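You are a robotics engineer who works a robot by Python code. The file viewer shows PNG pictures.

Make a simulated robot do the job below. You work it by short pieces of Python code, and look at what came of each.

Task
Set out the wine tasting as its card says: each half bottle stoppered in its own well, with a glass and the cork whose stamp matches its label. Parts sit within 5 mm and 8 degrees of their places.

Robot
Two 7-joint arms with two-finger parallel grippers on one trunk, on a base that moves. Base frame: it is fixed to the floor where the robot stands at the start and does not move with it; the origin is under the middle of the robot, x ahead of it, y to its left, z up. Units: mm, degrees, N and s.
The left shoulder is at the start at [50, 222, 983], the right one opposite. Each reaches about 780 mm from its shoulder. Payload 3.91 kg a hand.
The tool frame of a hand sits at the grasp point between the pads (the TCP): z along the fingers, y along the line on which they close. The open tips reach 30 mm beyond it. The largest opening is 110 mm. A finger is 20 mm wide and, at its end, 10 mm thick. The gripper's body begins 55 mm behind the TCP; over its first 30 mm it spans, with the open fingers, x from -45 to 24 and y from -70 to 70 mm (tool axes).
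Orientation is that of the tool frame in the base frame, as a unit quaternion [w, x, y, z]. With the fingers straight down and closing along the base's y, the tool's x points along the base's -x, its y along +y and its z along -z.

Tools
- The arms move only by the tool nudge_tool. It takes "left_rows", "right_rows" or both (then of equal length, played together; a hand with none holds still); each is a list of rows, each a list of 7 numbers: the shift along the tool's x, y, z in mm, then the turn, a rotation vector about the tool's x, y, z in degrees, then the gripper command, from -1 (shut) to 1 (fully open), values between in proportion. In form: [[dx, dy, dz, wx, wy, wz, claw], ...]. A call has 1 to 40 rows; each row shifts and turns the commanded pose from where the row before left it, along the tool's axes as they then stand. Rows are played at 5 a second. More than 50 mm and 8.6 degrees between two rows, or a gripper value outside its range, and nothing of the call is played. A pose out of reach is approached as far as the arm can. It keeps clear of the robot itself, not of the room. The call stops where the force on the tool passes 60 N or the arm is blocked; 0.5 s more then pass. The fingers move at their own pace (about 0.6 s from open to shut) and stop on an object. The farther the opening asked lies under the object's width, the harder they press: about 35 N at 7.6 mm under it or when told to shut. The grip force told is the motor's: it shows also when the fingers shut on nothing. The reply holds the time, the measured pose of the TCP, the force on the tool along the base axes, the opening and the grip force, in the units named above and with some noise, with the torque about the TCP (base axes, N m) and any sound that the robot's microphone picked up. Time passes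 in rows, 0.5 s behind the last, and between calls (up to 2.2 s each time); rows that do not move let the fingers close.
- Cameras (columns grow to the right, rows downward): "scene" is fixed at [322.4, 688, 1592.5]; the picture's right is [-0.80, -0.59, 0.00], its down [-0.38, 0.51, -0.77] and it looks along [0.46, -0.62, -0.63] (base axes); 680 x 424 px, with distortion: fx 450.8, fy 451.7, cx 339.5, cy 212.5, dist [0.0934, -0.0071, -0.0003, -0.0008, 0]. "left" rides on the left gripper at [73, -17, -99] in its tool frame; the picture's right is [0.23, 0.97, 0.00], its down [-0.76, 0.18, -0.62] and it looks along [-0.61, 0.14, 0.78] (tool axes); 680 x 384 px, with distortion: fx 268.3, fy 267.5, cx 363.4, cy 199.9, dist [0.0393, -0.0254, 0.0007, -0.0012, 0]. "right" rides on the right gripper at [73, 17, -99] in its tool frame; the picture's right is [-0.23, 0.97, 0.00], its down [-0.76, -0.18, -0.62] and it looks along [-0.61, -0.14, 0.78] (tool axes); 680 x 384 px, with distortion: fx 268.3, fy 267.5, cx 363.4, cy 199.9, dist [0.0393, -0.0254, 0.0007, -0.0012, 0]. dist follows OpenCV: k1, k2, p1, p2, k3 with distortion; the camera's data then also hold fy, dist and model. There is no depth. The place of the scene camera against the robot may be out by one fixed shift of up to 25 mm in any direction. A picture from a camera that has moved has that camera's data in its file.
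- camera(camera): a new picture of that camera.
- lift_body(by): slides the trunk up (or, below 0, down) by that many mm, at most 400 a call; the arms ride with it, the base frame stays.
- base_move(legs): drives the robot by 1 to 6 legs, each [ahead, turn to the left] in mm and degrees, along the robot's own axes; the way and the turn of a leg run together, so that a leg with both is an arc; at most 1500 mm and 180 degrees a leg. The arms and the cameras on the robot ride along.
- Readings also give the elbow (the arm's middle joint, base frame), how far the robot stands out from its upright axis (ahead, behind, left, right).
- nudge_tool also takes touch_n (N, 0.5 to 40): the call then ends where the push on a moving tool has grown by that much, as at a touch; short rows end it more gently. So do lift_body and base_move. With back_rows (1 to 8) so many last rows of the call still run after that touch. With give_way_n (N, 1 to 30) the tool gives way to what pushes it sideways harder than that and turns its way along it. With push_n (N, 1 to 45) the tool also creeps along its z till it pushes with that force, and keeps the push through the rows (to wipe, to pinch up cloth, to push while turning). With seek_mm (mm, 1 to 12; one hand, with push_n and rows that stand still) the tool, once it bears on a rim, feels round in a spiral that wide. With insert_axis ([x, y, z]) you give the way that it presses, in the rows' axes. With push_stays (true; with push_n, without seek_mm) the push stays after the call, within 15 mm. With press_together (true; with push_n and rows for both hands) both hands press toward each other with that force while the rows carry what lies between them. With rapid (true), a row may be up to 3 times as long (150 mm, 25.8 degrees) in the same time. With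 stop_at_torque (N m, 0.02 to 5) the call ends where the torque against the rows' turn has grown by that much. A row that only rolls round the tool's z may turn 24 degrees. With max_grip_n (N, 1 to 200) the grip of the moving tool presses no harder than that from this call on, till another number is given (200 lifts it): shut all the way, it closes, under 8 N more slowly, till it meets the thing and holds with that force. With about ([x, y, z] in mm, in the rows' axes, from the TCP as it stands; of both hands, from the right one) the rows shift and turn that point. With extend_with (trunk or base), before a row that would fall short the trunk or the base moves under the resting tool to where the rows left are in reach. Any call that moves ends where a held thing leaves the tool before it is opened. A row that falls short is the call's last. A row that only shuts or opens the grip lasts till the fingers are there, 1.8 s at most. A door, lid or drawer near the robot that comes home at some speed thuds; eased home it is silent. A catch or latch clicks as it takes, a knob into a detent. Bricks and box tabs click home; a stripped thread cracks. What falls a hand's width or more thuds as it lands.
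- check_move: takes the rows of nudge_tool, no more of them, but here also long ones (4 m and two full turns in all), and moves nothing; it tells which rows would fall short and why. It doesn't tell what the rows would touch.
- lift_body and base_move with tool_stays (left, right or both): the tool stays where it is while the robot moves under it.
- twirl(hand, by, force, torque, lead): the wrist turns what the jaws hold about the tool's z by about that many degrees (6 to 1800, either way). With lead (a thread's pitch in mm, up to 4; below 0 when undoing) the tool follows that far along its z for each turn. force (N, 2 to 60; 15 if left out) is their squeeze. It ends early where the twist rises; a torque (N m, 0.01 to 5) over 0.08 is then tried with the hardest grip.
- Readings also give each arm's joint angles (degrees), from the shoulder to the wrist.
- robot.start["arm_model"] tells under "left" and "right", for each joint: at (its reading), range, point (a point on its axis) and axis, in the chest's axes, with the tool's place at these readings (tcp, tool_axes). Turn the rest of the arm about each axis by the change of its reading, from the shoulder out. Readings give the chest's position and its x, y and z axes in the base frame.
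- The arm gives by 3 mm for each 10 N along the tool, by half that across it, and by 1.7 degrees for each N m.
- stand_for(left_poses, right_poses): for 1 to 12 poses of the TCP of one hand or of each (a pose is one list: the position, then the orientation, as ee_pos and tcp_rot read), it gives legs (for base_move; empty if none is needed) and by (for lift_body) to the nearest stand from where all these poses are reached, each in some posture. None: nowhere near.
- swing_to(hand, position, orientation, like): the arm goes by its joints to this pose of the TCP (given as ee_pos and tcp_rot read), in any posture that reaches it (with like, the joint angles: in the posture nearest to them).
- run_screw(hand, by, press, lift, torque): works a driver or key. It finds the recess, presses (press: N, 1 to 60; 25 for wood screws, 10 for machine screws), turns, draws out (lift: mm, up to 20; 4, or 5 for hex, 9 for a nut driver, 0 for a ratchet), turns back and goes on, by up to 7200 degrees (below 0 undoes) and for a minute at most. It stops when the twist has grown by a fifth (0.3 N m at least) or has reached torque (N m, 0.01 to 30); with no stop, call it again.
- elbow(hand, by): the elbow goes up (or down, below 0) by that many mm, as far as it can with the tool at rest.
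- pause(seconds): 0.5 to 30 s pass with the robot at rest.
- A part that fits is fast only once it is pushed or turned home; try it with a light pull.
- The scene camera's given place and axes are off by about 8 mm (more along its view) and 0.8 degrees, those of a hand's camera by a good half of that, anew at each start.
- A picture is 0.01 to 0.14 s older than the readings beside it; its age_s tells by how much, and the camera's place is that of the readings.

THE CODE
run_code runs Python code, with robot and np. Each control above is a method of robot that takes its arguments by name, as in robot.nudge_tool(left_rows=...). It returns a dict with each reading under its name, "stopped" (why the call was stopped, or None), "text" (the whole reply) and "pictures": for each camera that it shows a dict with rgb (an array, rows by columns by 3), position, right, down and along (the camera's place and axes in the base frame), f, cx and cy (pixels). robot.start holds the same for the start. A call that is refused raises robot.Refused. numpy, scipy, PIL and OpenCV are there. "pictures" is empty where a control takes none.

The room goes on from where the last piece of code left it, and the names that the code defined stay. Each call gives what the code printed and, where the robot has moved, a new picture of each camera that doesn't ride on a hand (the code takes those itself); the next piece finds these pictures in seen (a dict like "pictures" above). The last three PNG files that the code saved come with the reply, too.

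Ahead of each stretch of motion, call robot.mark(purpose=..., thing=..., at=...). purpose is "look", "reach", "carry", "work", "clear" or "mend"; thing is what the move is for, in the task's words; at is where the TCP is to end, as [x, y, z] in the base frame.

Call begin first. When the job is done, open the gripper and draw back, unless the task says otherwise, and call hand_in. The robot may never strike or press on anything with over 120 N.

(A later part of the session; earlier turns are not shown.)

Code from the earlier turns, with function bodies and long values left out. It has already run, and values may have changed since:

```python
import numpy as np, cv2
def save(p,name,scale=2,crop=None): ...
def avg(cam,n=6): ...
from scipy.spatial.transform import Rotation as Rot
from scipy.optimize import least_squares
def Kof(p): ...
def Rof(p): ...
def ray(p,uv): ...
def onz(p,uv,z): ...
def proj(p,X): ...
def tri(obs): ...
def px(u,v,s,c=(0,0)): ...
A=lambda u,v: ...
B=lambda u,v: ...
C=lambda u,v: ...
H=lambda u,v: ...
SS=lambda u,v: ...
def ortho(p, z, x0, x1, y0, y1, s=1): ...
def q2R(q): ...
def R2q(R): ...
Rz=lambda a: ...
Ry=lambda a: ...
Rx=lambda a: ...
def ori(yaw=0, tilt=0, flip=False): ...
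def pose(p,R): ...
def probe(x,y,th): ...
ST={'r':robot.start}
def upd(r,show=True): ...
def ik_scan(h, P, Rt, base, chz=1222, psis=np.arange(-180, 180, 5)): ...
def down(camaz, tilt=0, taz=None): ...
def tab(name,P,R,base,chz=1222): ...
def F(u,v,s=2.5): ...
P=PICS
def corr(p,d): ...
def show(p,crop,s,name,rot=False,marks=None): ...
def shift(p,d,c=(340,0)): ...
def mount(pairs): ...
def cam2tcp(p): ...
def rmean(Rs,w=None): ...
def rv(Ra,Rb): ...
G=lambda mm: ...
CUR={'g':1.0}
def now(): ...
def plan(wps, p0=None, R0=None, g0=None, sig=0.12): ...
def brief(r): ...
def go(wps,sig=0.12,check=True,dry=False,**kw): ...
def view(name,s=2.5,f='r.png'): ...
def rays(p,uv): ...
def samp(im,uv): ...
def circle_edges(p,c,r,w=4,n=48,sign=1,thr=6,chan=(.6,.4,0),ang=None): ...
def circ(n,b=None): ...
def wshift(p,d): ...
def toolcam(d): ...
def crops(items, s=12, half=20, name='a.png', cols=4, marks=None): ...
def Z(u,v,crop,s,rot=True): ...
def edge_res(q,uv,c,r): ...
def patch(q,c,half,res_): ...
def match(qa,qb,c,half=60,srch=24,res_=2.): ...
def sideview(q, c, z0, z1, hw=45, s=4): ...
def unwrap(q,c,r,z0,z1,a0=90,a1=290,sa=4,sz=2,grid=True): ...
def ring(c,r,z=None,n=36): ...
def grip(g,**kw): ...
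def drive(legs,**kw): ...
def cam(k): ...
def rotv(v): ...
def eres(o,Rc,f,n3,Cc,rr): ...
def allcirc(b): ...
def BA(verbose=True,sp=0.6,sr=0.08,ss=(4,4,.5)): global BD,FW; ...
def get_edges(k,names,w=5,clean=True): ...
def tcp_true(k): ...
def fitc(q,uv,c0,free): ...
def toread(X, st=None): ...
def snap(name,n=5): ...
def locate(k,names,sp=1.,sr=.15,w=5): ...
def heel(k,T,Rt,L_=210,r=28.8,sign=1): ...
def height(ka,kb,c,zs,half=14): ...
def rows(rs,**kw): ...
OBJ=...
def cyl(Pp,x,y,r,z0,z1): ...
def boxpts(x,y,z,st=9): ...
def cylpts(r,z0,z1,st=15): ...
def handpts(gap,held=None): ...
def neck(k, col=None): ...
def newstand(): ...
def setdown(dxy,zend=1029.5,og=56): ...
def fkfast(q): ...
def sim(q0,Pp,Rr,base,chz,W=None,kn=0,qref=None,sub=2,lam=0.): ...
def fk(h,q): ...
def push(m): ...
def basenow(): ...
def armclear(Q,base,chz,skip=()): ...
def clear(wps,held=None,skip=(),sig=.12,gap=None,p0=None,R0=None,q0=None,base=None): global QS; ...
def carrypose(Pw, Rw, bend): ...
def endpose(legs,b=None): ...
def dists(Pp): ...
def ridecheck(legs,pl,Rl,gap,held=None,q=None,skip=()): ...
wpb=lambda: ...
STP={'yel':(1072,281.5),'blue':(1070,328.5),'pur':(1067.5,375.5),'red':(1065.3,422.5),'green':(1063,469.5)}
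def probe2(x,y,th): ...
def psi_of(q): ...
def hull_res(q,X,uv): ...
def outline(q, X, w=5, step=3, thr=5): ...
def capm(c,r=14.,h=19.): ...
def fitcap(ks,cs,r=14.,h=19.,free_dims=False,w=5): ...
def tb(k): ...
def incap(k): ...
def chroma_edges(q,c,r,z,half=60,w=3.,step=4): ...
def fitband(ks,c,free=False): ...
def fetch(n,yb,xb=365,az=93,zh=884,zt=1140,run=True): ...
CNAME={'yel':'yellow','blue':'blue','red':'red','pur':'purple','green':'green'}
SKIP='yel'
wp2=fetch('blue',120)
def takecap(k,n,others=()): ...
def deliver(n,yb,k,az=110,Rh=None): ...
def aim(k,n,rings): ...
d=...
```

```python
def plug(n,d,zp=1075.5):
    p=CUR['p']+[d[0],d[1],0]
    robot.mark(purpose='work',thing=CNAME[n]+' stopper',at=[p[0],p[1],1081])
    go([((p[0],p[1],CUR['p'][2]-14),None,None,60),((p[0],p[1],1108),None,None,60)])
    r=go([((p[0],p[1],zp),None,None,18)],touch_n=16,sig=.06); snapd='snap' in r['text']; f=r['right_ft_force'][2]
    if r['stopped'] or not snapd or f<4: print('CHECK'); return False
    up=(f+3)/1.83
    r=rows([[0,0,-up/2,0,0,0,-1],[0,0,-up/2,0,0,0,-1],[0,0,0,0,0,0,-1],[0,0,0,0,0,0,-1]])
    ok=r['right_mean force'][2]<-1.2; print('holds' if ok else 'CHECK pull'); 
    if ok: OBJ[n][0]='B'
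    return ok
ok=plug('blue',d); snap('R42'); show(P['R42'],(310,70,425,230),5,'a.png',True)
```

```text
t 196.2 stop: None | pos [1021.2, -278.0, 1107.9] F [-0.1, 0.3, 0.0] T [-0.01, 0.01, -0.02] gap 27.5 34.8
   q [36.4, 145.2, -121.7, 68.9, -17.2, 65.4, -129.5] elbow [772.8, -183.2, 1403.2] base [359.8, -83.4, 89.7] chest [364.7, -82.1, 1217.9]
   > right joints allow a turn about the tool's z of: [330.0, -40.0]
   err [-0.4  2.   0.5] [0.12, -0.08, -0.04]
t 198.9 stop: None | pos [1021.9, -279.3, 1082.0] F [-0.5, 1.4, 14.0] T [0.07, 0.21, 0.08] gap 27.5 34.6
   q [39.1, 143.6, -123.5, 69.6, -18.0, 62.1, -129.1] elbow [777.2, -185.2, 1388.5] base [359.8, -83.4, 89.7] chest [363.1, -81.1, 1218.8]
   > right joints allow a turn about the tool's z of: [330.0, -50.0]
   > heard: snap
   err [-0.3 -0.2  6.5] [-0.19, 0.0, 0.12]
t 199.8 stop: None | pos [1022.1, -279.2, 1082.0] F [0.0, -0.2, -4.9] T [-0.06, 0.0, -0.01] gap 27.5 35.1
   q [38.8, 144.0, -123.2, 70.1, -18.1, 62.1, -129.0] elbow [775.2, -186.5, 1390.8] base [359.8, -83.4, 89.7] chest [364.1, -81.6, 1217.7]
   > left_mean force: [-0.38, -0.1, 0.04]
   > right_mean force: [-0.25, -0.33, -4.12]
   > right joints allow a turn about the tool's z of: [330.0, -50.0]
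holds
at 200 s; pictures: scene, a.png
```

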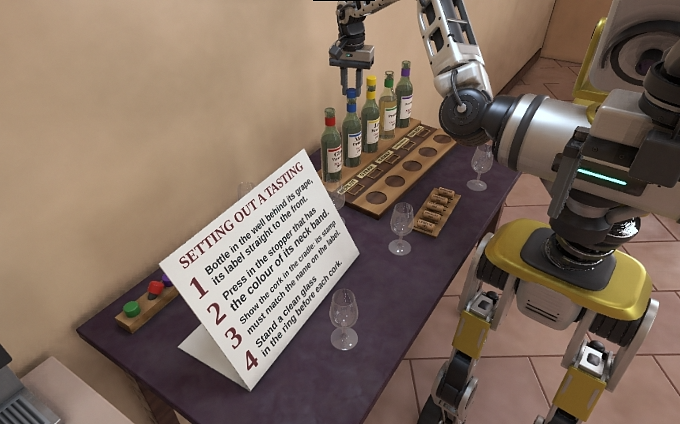

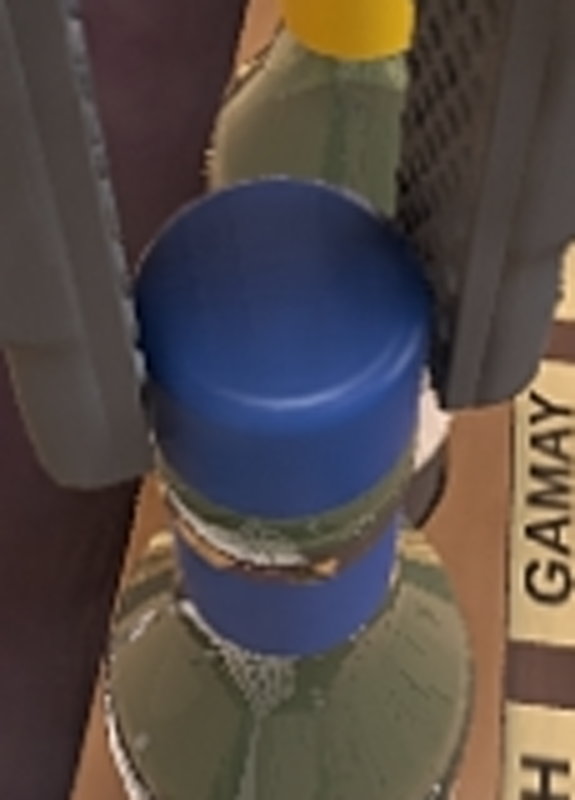

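```python
STP['red']=(1062.6,410); STP['green']=(1059,460.5)
robot.mark(purpose='clear',thing='blue stopper',at=[1022,-279,1125])
grip(G(44)); SKIP='blue'
wp2=fetch('red',170,zh=925)
if wp2:
    snap('R43')
    if clear(wp2)>15:
        go(wp2); snap('R44'); view('R44')
        P['S3']=avg('scene',8); show(P['S3'],(105,260,190,335),14,'a.png')
```

```text
t 201.5 stop: None | pos [1021.4, -280.4, 1082.2] F [0.2, 0.3, 0.1] T [-0.02, -0.02, -0.02] gap 44.5 0.2
   q [38.9, 144.0, -123.4, 70.1, -18.2, 62.0, -129.1] elbow [775.2, -186.5, 1390.8] base [359.9, -83.4, 89.7] chest [363.6, -81.5, 1217.9]
   > left_mean force: [0.12, -0.05, 0.28]
   > right_mean force: [-0.05, 0.02, -0.17]
   > right joints allow a turn about the tool's z of: [330.0, -40.0]
   d [-0.3 -1.1  0. ] [-0.07, 0.01, 0.03]
16 rows; clearance {}
   arm {} q end [-29. 140. -64.  62.  11.  71. -77.] elbow [ 791.   80. 1403.] margin [ 37.   3.  22.  60. 146.  44.  39.]
   ride {'wall': 37}
16 rows; clearance {'wall': (37, 0), 'top': (33, 15)}
   arm {'card': (57, 16), 'wall': (59, 0)} q end [-64. 111. -17.  55. -10.  44. -66.] elbow [ 868.  316. 1244.] margin [  1.   7.  83.  53. 153.  44.  95.]
   psi 11.025078768017352 -7.17665164414949 end [365. 170.  90.]
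every row is in reach
t 205.1 stop: None | pos [1060.7, 162.2, 1142.0] F [-0.5, -0.8, -0.3] T [-0.02, 0.01, 0.04] gap 44.5 0.0
   q [-24.2, 137.9, -59.9, 61.3, 2.8, 71.3, -72.5] elbow [799.6, 62.7, 1406.8] base [359.8, -83.4, 89.7] chest [363.6, -81.5, 1218.0]
   > right joints allow a turn about the tool's z of: [270.0, -120.0]
   err [0.5 0.7 1.6] [-0.21, -0.13, -0.01]
t 207.2 stop: None | pos [1064.2, 408.4, 1141.8] F [-1.0, 0.1, 0.0] T [0.02, 0.0, 0.01] gap 44.5 0.0
   q [-24.0, 137.7, -59.8, 60.9, 2.8, 71.7, -72.6] elbow [800.8, 305.7, 1402.9] base [367.1, 170.4, 89.6] chest [365.9, 168.7, 1218.1]
   now [1064.1  408.1 1142.1] camaz 93.1 z [-0.0009, 0.0037, -1.0]
   psi 2.473538414728719
10 rows; clearance {'wall': (36, 1)}
   arm {'wall': (56, 0)} q end [-46. 118. -37.  62.  -4.  47. -69.] elbow [ 857.  320. 1297.] margin [ 20.   9.  87.  59. 160.  43.  99.]
t 209.5 stop: None | pos [1060.3, 411.1, 924.7] F [-0.6, 0.5, -0.4] T [-0.03, -0.03, -0.01] gap 44.5 0.1
   q [-48.5, 119.8, -38.6, 62.5, 1.7, 46.8, -71.9] elbow [851.7, 328.1, 1296.3] base [367.1, 170.9, 89.6] chest [365.5, 168.4, 1219.3]
   > right joints allow a turn about the tool's z of: [260.0, -120.0]
   err [-1.8  0.5  0.1] [0.07, 0.26, -0.07]
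at 210 s; pictures: scene, r.png, a.png
```

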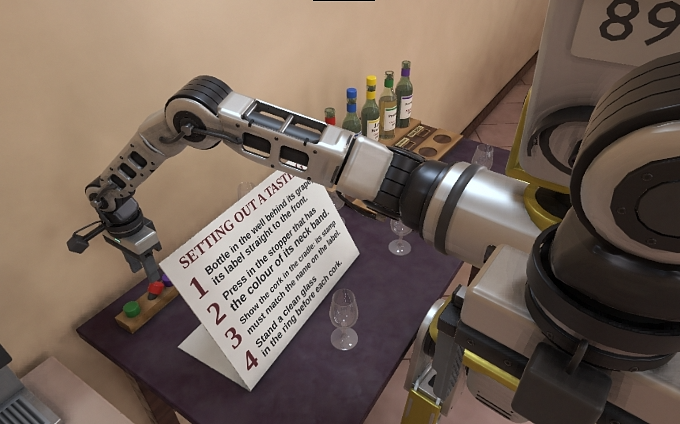

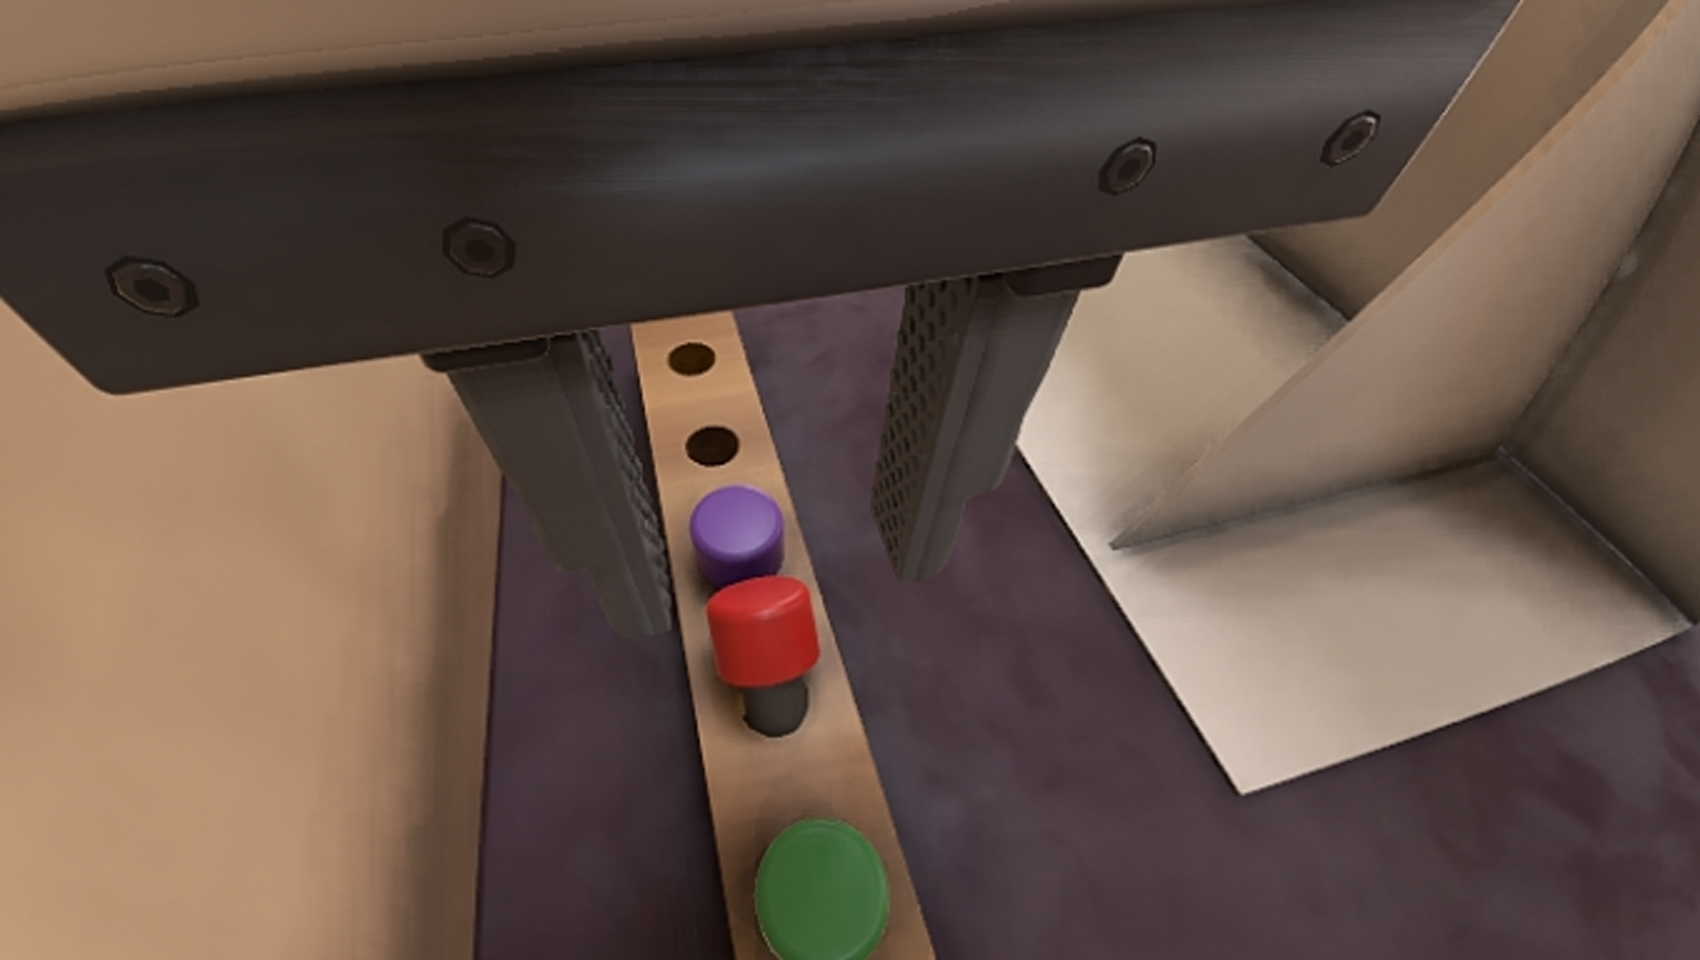

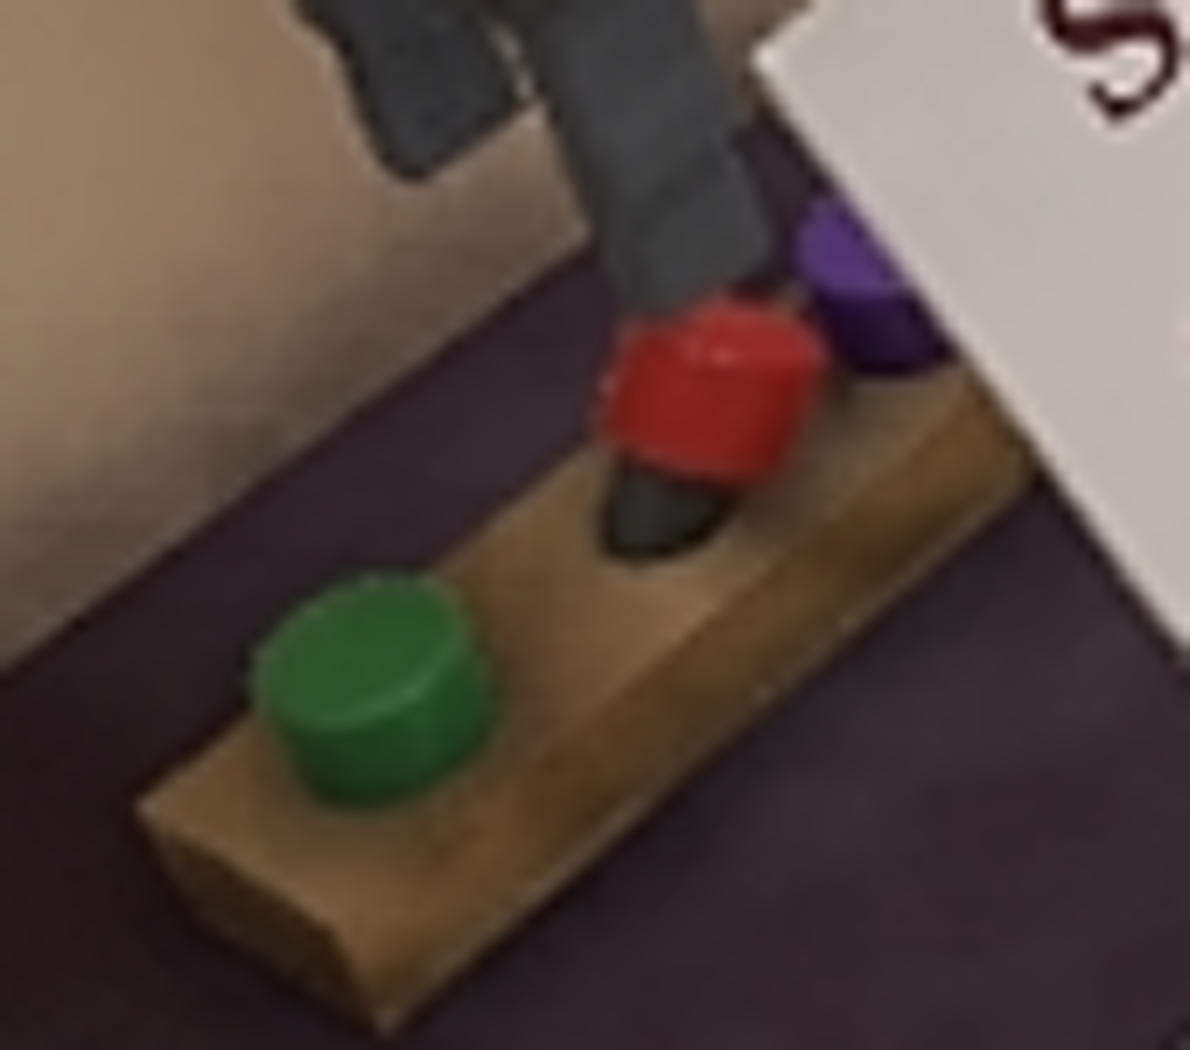

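```python
view('R44')
u=F(763,630); print(u)
show(P['R44'],(330,60,420,200),8,'a.png',True)
print(proj(cam('R43'),[[1062,400,840]]), proj(cam('S3'),[[1062,400,840]]), proj(cam('S2'),[[1062,400,840]]))
```

```text
[374.1 131.3]
[[366.1  59.8]] [[155.8 288.3]] [[155.8 288.3]]
at 210 s; pictures: r.png, a.png
```

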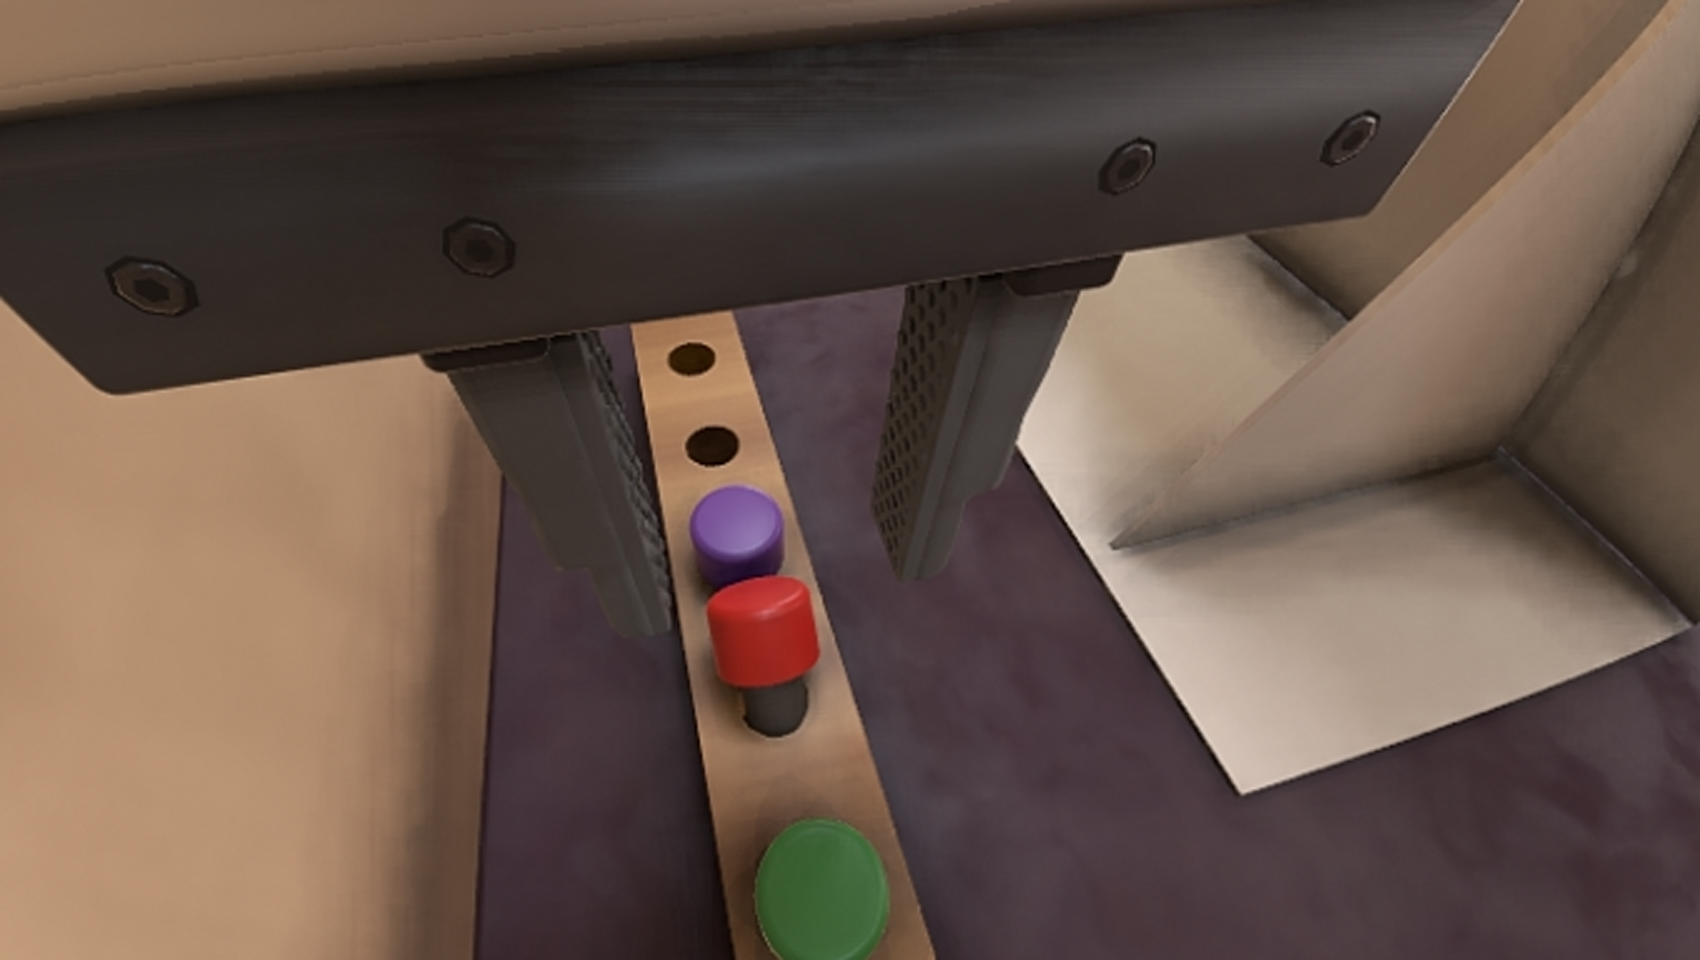

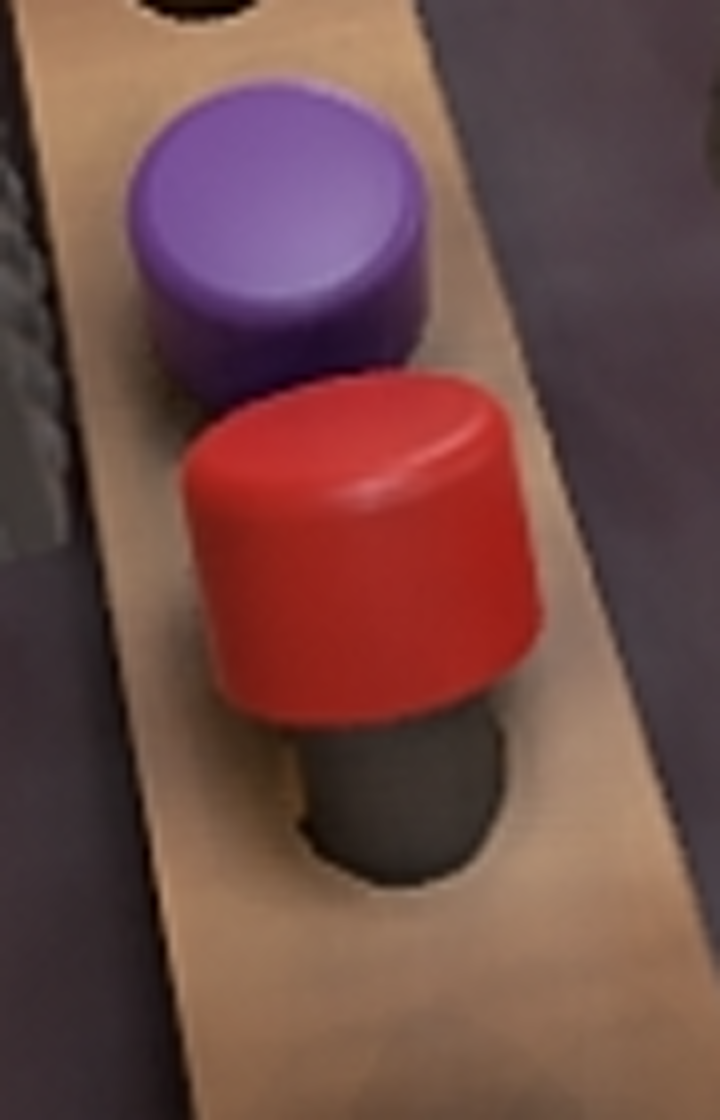

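```python
cs,dm,E=fitcap(['R44'],[[*STP['pur'],844.5],[*STP['green'],844.5]],r=14.5,h=20)
def axR(a,b): # rotation: tilt about x by a, about y by b
    return Rot.from_rotvec(np.radians([a,b,0])).as_matrix()
def capt(x,r=14.5,h=20):
    X=capm(np.array([0,0,h/2]),r,h); return X@axR(x[3],x[4]).T+x[:3]
def fitred(ks,x,w=4,pri=None):
    x=np.array(x,float)
    for it in range(3):
        E=[(k,outline(cam(k),capt(x),w=w if it==0 else 2.5,step=2 if k!='R43' else 1.2)) for k in ks]; Qs={k:cam(k) for k in ks}; x0=x.copy()
        f=lambda x:np.concatenate([hull_res(Qs[k],capt(x),e)/.5 for k,e in E]+[(x-x0)/30])
        s=least_squares(f,x,loss='cauchy'); x=s.x
    J=s.jac; sd=np.sqrt(np.diag(np.linalg.inv(J.T@J)))
    print('fit',x.round(2),'sd',sd.round(2),'rms %.2f'%(.5*np.sqrt(np.median(s.fun**2))),[len(e) for k,e in E]); return x,E
c0=onz(cam('R44'),F(763,630),846); print(c0)
x,E=fitred(['R44'],[*c0,35,0],w=5)
print(axR(x[3],x[4])[:,2].round(3).tolist())
show(P['R44'],(340,80,410,170),9,'a.png',True,np.vstack([proj(cam('R44'),capt(x))]))
show(P['R43'],(345,35,390,85),16,'b.png',True,np.vstack([proj(cam('R43'),capt(x))]))
show(P['S3'],(135,270,180,305),20,'c.png',False,np.vstack([proj(cam('S3'),capt(x))[::3]]))
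```

```text
fit [1067.21, 364.44, 1060.76, 461.79, 844.5, 14.36, 20.0] rms 0.22
[1064.4  401.7  846. ]
fit [1064.   396.4  836.7   35.4    3.9] sd [0.1 0.3 0.7 1.  0.8] rms 0.10 [74]
[0.063, -0.579, 0.813]
at 210 s; pictures: a.png, b.png, c.png
```

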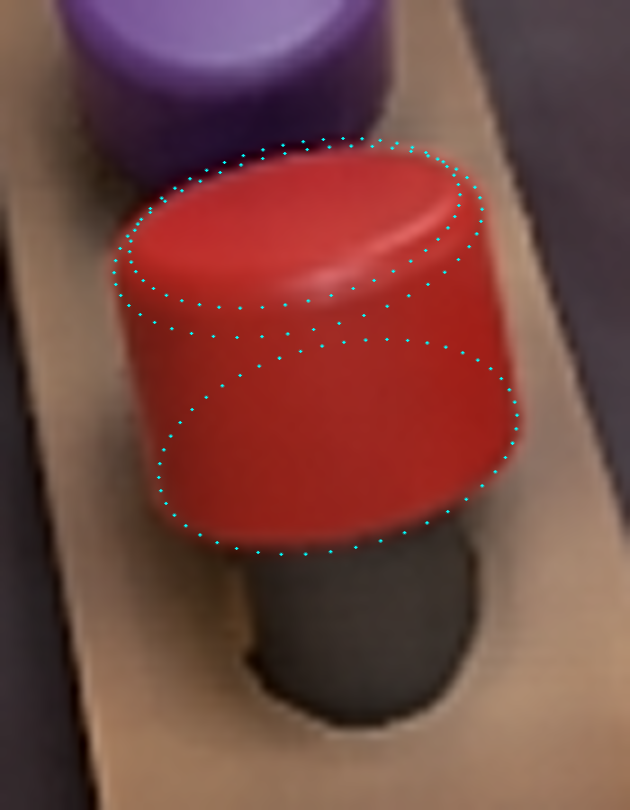

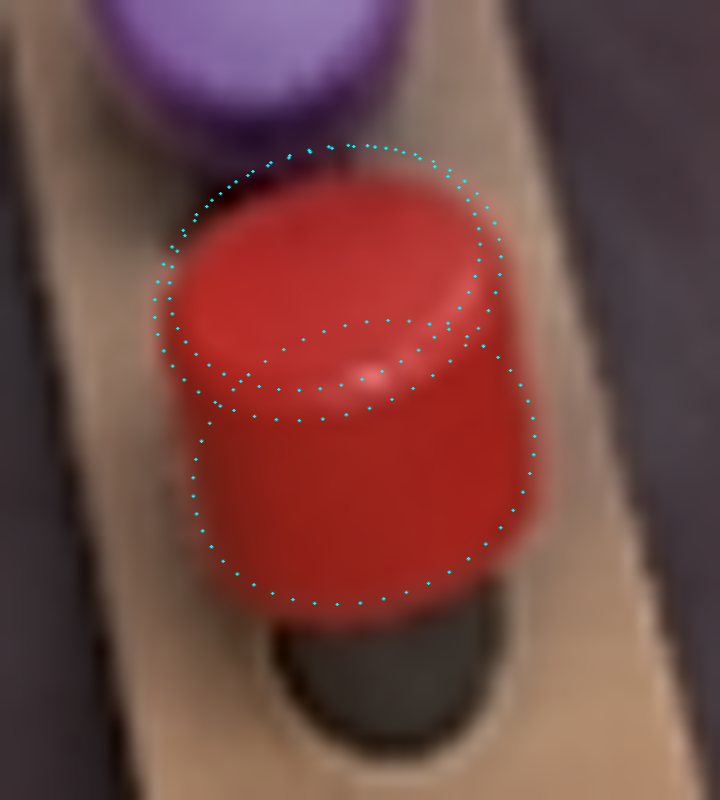

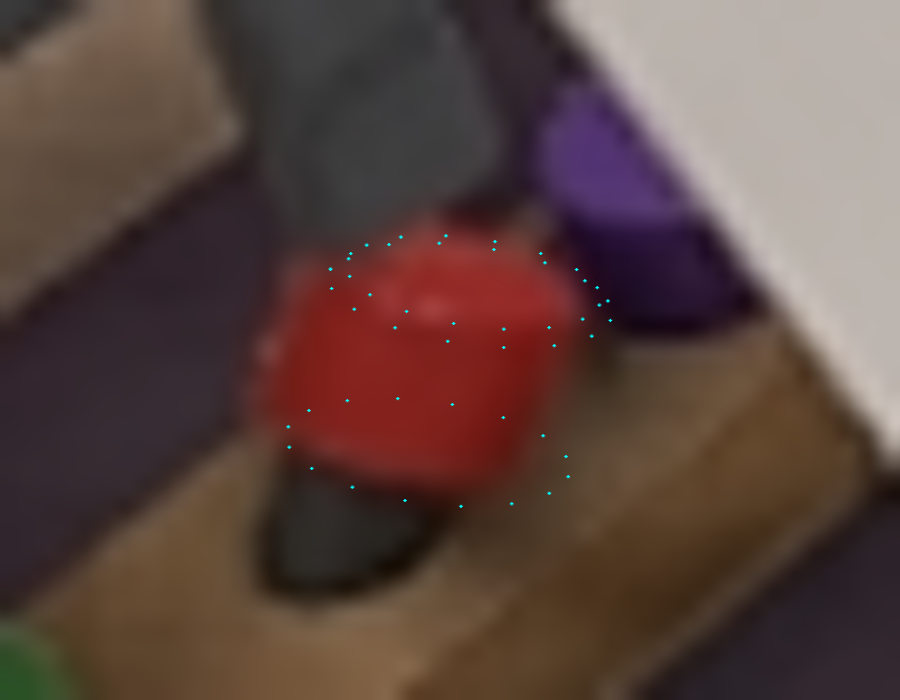

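```python
def capr(r,h,e=2.5,eb=1.):
    a=np.radians([0,30,60,90]); c=np.zeros(3)
    return np.vstack([ring(c,r-e+e*np.cos(t),h/2-e+e*np.sin(t),48) for t in a]+[ring(c,r-eb,-h/2,48),ring(c,r,-h/2+eb,48)])
def mdl(x,i):
    X=capr(*x[11:15])
    if i==0: return X@axR(x[3],x[4]).T+x[:3]
    return X+[x[3+2*i],x[4+2*i],x[9]]
x=np.r_[1064,398,840,35,4,1067.2,364.4,1060.8,461.8,834.5,0,14.5,20,2.5,1.,0,0,0]
for it in range(3):
    Qs={k:cam(k) for k in ['R44','R43']}
    E=[(k,i,outline(Qs[k],mdl(x,i)+(x[15:18] if k=='R43' else 0),w=4 if it==0 else 2.2,step=1.5)) for k in Qs for i in range(3)]
    f=lambda x:np.concatenate([hull_res(Qs[k],mdl(x,i)+(x[15:18] if k=='R43' else 0),e)/.3 for k,i,e in E]+[x[15:18]/.5,[x[10],(x[9]+x[12]/2-844.5)/.5,(x[14]-1)/.3]])
    s=least_squares(f,x,loss='cauchy'); x=s.x
print(x.round(2).tolist(),.3*np.sqrt(np.median(s.fun**2)))
J=s.jac; print(np.sqrt(np.diag(np.linalg.inv(J.T@J))).round(2).tolist())
print('lowest',mdl(x,0)[:,2].min(),'highest',mdl(x,0)[:,2].max(),'ymin',mdl(x,0)[:,1].min(), 'upright bottom',mdl(x,1)[:,2].min())
XR=x.copy()
show(P['R44'],(340,60,410,170),8,'a.png',True,np.vstack([proj(cam('R44'),mdl(x,i)[::2]) for i in range(2)]))
show(P['R43'],(345,35,390,85),16,'b.png',True,np.vstack([proj(cam('R43'),mdl(x,0)[::2]+x[15:18])]))
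```

```text
[1064.09, 397.55, 839.45, 33.75, 3.59, 1067.22, 363.99, 1060.57, 461.58, 834.52, -0.0, 14.35, 19.39, 2.48, 0.0, -0.37, 0.32, 0.13] 0.18372023406934687
[0.06, 0.46, 1.0, 1.96, 0.52, 0.05, 0.4, 0.07, 0.09, 0.91, 1.0, 0.07, 1.75, 0.75, 1.39, 0.08, 0.14, 0.51]
lowest 823.3880585783015 highest 854.5359325644607 ymin 381.19674211003996 upright bottom 824.8212849664798
at 210 s; pictures: a.png, b.png
```

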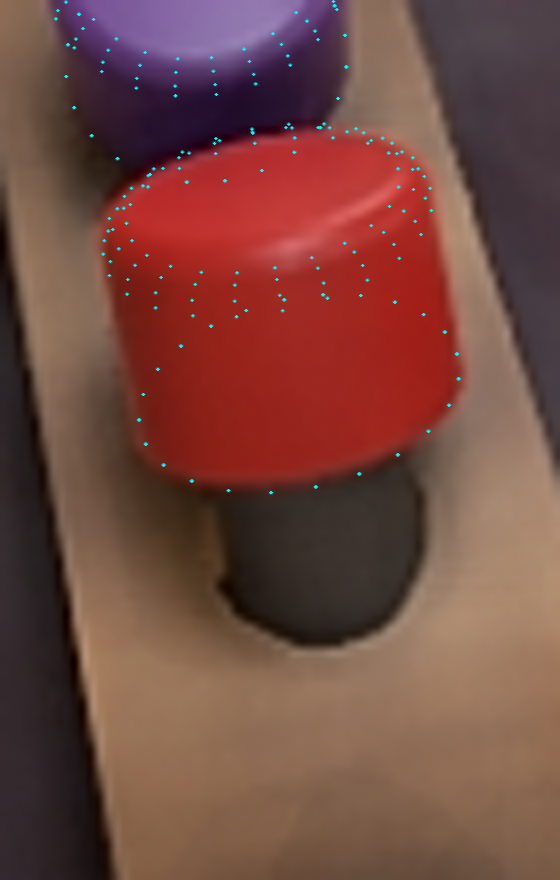

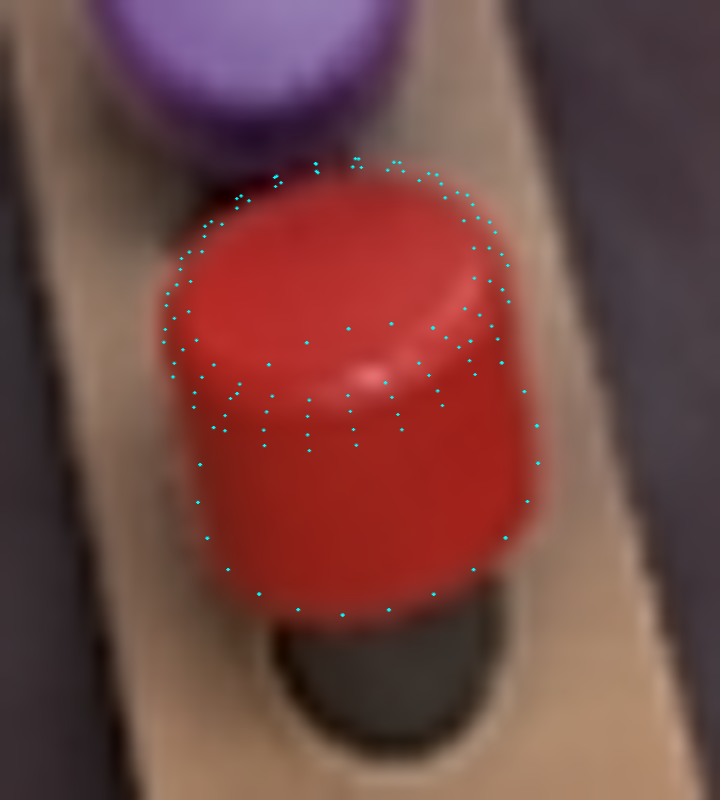

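```python
C=np.array([1064.2,399.0,842.3])
for th in (38,30,22):
    Rg=down(94,th,94); z=Rg[:,2]; T=C-26.7*z
    wp=[(T-35*z,Rg,None,70),(T,None,None,40)]
    print(th,z.round(2).tolist(),T); a=clear(wp,gap=44); print('  clear',a,np.round(QS[-1]).tolist(),psi_of(QS[-1])); go(wp,dry=True)
```

```text
38 [-0.04, 0.61, -0.79] [1065.3  382.6  863.3]
12 rows; clearance {'wall': (34, 7), 'top': (36, 11)}
   arm {'card': (40, 12), 'wall': (54, 7)} q end [   4.   96.  -81.   59.   37.   45. -122.] elbow [ 886.  217. 1228.] margin [ 18.  27.  62.  57. 123.  67.  48.]
  clear 30 [4.0, 96.0, -81.0, 59.0, 37.0, 45.0, -122.0] -13.675932990108153
12 rows: every row is in reach
30 [-0.03, 0.5, -0.87] [1065.1  385.7  865.4]
11 rows; clearance {'wall': (34, 5), 'top': (36, 10)}
   arm {'card': (49, 11), 'wall': (55, 7)} q end [  -4.   98.  -69.   62.   22.   40. -109.] elbow [ 886.  223. 1241.] margin [ 18.  27.  73.  60. 136.  68.  60.]
  clear 34 [-4.0, 98.0, -69.0, 62.0, 22.0, 40.0, -109.0] -17.082642591609524
11 rows: every row is in reach
22 [-0.03, 0.37, -0.93] [1064.9  389.   867.1]
10 rows; clearance {'wall': (34, 4), 'top': (37, 9)}
   arm {'card': (58, 10), 'wall': (56, 10)} q end [-18. 100. -54.  62.   9.  37. -95.] elbow [ 884.  237. 1250.] margin [ 18.  27.  85.  60. 149.  68.  73.]
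  clear 34 [-18.0, 100.0, -54.0, 62.0, 9.0, 37.0, -95.0] -17.92387965990798
10 rows: every row is in reach
at 210 s; pictures: scene
```

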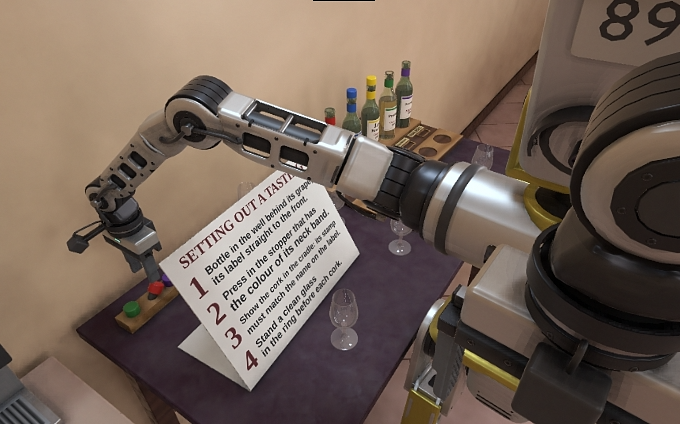

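```python
Rg=down(94,38,94); z=Rg[:,2]; T=C-26.7*z
robot.mark(purpose='mend',thing='red stopper',at=[float(v) for v in T])
r=go([(T-38*z,Rg,None,70),(T-22*z,None,None,45)]); snap('R45'); view('R45')
print('psi',psi_of(ST['r']['right_joint angles']))
show(P['R45'],(315,70,415,200),7,'a.png',True,proj(cam('R45'),capr(14.35,19.4,2.5,.3)[::2]@axR(38,3.6).T+C))
```

```text
t 211.8 stop: None | pos [1064.7, 370.0, 880.1] F [-1.1, -0.4, 0.7] T [0.0, -0.02, 0.03] gap 44.5 0.1
   q [4.5, 99.0, -84.6, 62.3, 39.8, 47.0, -123.5] elbow [885.1, 216.1, 1243.4] base [367.1, 170.9, 89.6] chest [365.6, 168.3, 1219.1]
   > right joints allow a turn about the tool's z of: [300.0, -50.0]
   err [-1.1  0.7  0.4] [0.07, -0.11, 0.13]
psi -10.543257288555974
at 212 s; pictures: scene, r.png, a.png
```

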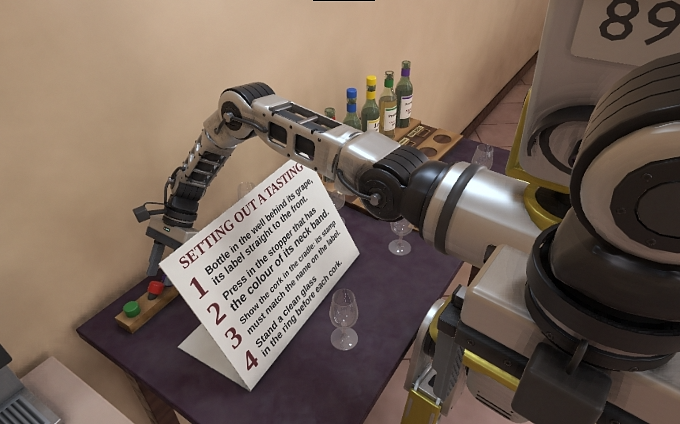

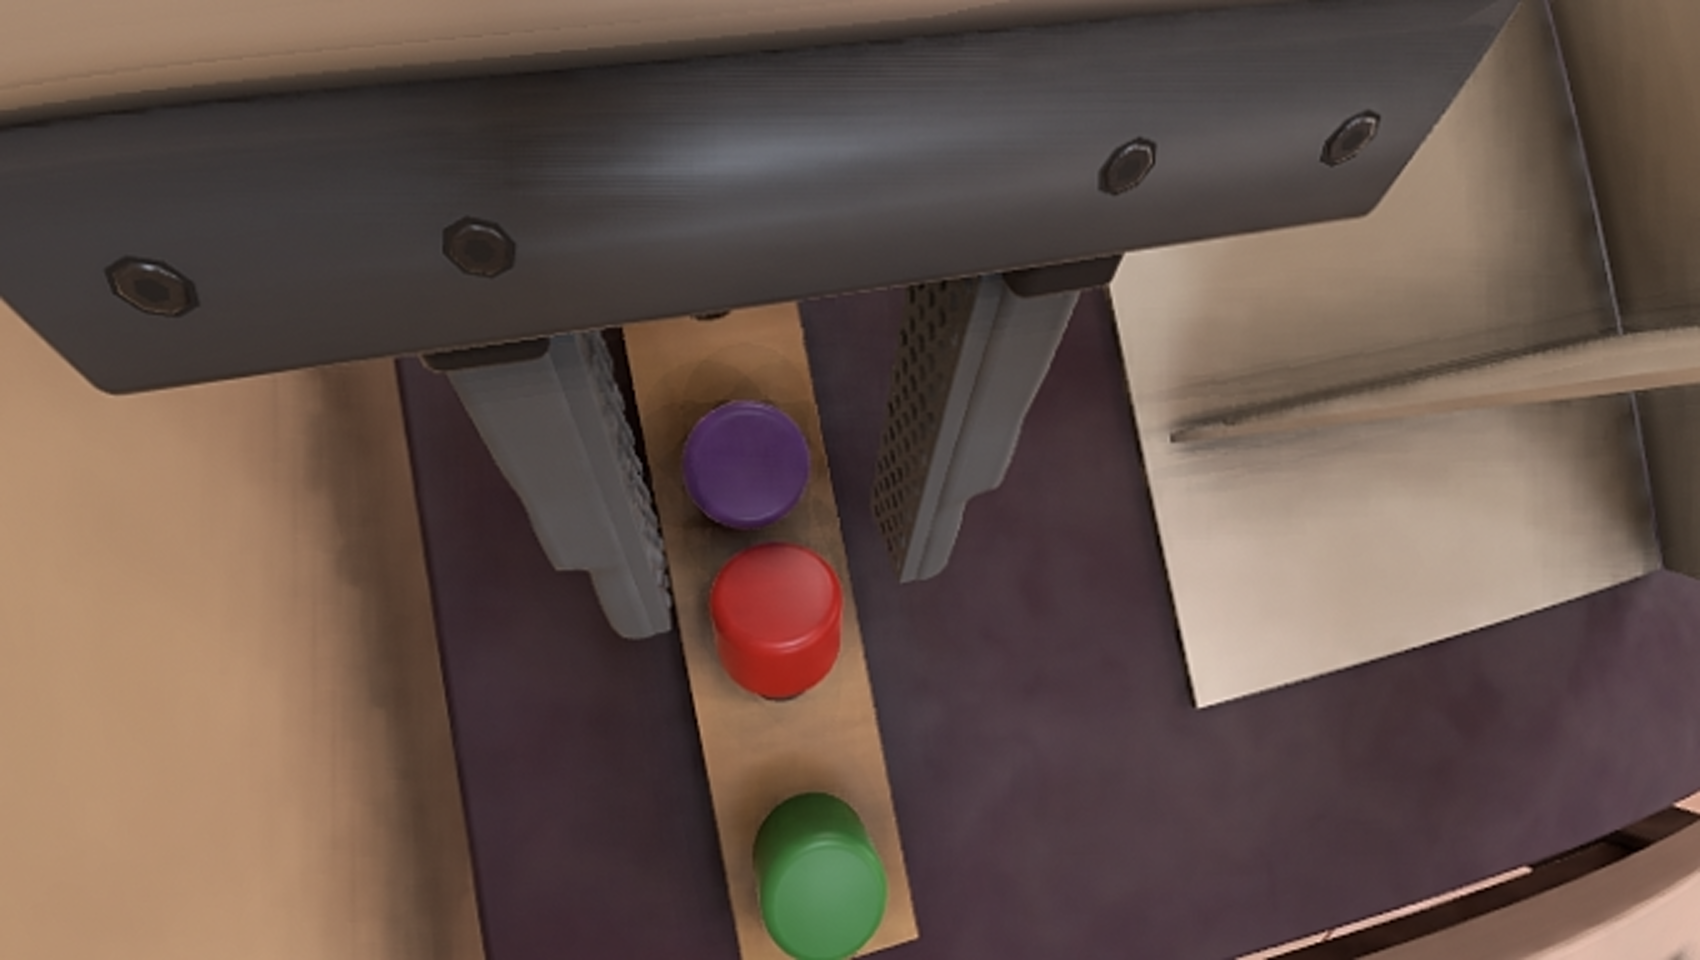

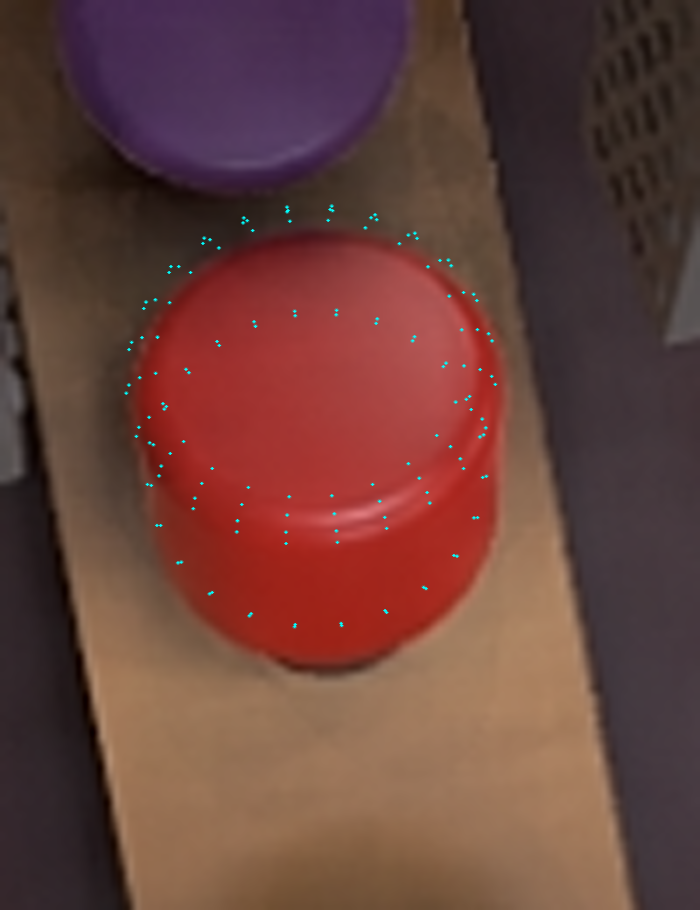

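```python
def sat_outline(q,X,w=4,step=1.5,ch=None):
    # edges of the chroma only (colour of cap against the surroundings)
    return outline(q,X,w=w,step=step)
x=XR.copy(); x[:5]=[1064,401,843,40,3.6]; x[15:18]=0
for it in range(4):
    Qs={k:cam(k) for k in ['R44','R45']}
    off=lambda x,k:(x[15:18] if k=='R44' else 0)
    E=[(k,i,outline(Qs[k],mdl(x,i)+off(x,k),w=4 if it==0 else 2.2,step=1.5)) for k in Qs for i in range(3)]
    f=lambda x:np.concatenate([hull_res(Qs[k],mdl(x,i)+off(x,k),e)/.3 for k,i,e in E]+[x[15:18]/.7,[x[10],(x[9]+x[12]/2-844.5)/2,(x[14]-.5)/.3]])
    s=least_squares(f,x,loss='cauchy'); x=s.x
print(x.round(2).tolist(),.3*np.sqrt(np.median(s.fun**2)))
J=s.jac; print(np.sqrt(np.diag(np.linalg.inv(J.T@J))).round(2).tolist())
print('lowest',mdl(x,0)[:,2].min(),'highest',mdl(x,0)[:,2].max(),'ymin',mdl(x,0)[:,1].min(), 'upright bottom',mdl(x,1)[:,2].min(),mdl(x,1)[:,2].max())
XR=x.copy(); Tt,Rt=tcp_true('R45'); print('tcp',Tt,'cap in tool',Rt.T@(x[:3]-Tt),'axis in tool',(Rt.T@axR(x[3],x[4])[:,2]).round(3).tolist())
show(P['R44'],(340,60,410,170),8,'a.png',True,np.vstack([proj(cam('R44'),mdl(x,i)[::2]+x[15:18]) for i in range(2)]))
show(P['R45'],(325,90,415,230),7,'b.png',True,np.vstack([proj(cam('R45'),mdl(x,i)[::2]) for i in range(2)]))
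```

```text
[1064.19, 400.31, 846.42, 41.57, 2.31, 1067.15, 366.34, 1060.49, 461.83, 839.07, 0.0, 14.16, 22.2, 4.92, 1.78, 0.27, -0.01, -0.94] 0.20989382954627445
[0.1, 0.25, 0.95, 0.85, 0.37, 0.08, 0.04, 0.12, 0.6, 1.02, 1.0, 0.09, 0.53, 0.49, 0.41, 0.07, 0.7, 0.22]
lowest 829.906608152996 highest 861.9828958103099 ymin 384.47626792075505 upright bottom 827.9719410027467 850.1731029667976
tcp [1065.3  369.2  880.9] cap in tool [ 3.3  1.1 46.3] axis in tool [-0.064, -0.01, -0.998]
at 212 s; pictures: a.png, b.png
```

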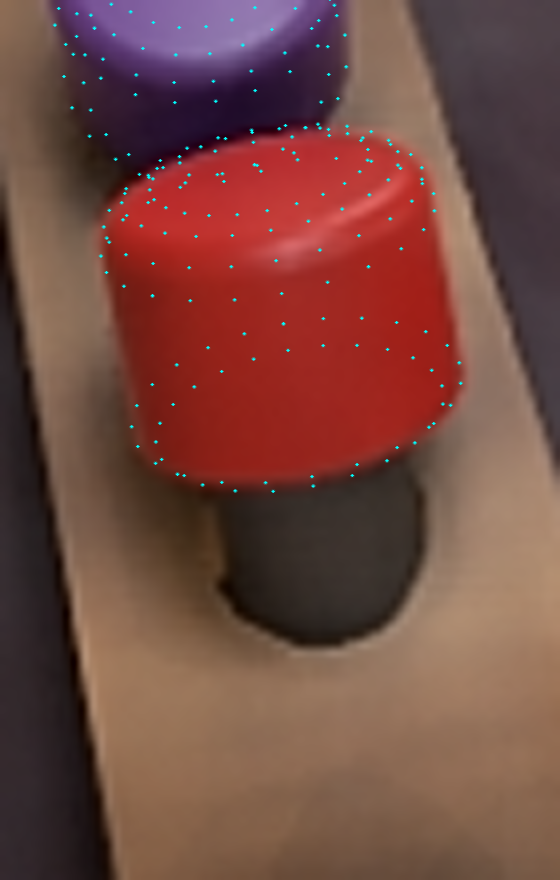

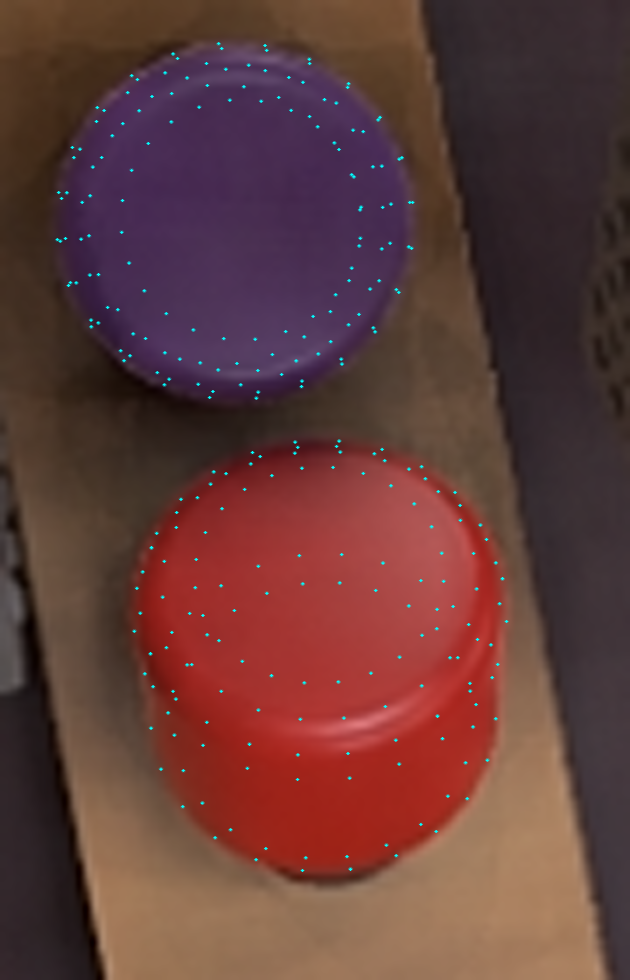

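```python
C=XR[:3]+CUR['p']-tcp_true('R45')[0]+[0,0,.7]
Rg=down(93.7,41,93.7); z=Rg[:,2]; T=C-23*z; print(T, 'tip corner z',(T+30*z-10*Rg[:,0])[2])
STP['pur']=tuple(XR[5:7]); STP['green']=tuple(XR[7:9])
robot.mark(purpose='mend',thing='red stopper',at=[float(v) for v in T])
r=go([(T-10*z,Rg,None,40),(T,None,None,35)]); r=grip(-1); snap('R46'); view('R46')
print(incap('R46'))
```

```text
[1065.6  385.5  864.5] tip corner z 835.2745090318292
t 213.3 stop: None | pos [1065.0, 385.3, 864.9] F [-0.1, 0.6, -0.1] T [-0.03, -0.01, 0.0] gap 44.5 0.0
   q [5.8, 94.8, -84.0, 58.5, 41.1, 47.0, -124.7] elbow [885.5, 217.2, 1225.7] base [367.1, 170.9, 89.6] chest [365.7, 168.3, 1219.1]
   > right joints allow a turn about the tool's z of: [300.0, -40.0]
   err [ 0.1 -0.7  0.8] [-0.21, -0.29, 0.08]
t 214.2 stop: None | pos [1065.0, 385.3, 864.9] F [-0.4, 1.1, -0.4] T [0.04, -0.01, -0.01] gap 27.4 35.0
   q [5.8, 94.8, -84.0, 58.5, 41.2, 47.0, -124.7] elbow [885.5, 217.2, 1225.7] base [367.1, 170.9, 89.6] chest [365.6, 168.3, 1219.1]
   > left_mean force: [-0.01, 0.22, -0.33]
   > right_mean force: [0.06, -0.02, -0.11]
   > right joints allow a turn about the tool's z of: [300.0, -40.0]
   d [ 0.  -0.3  0.4] [-0.12, -0.13, 0.04]
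   cap in tool [-2.3, -0.35, 18.27] rms 0.54
[-2.3 -0.4 18.3]
at 214 s; pictures: scene, r.png
```

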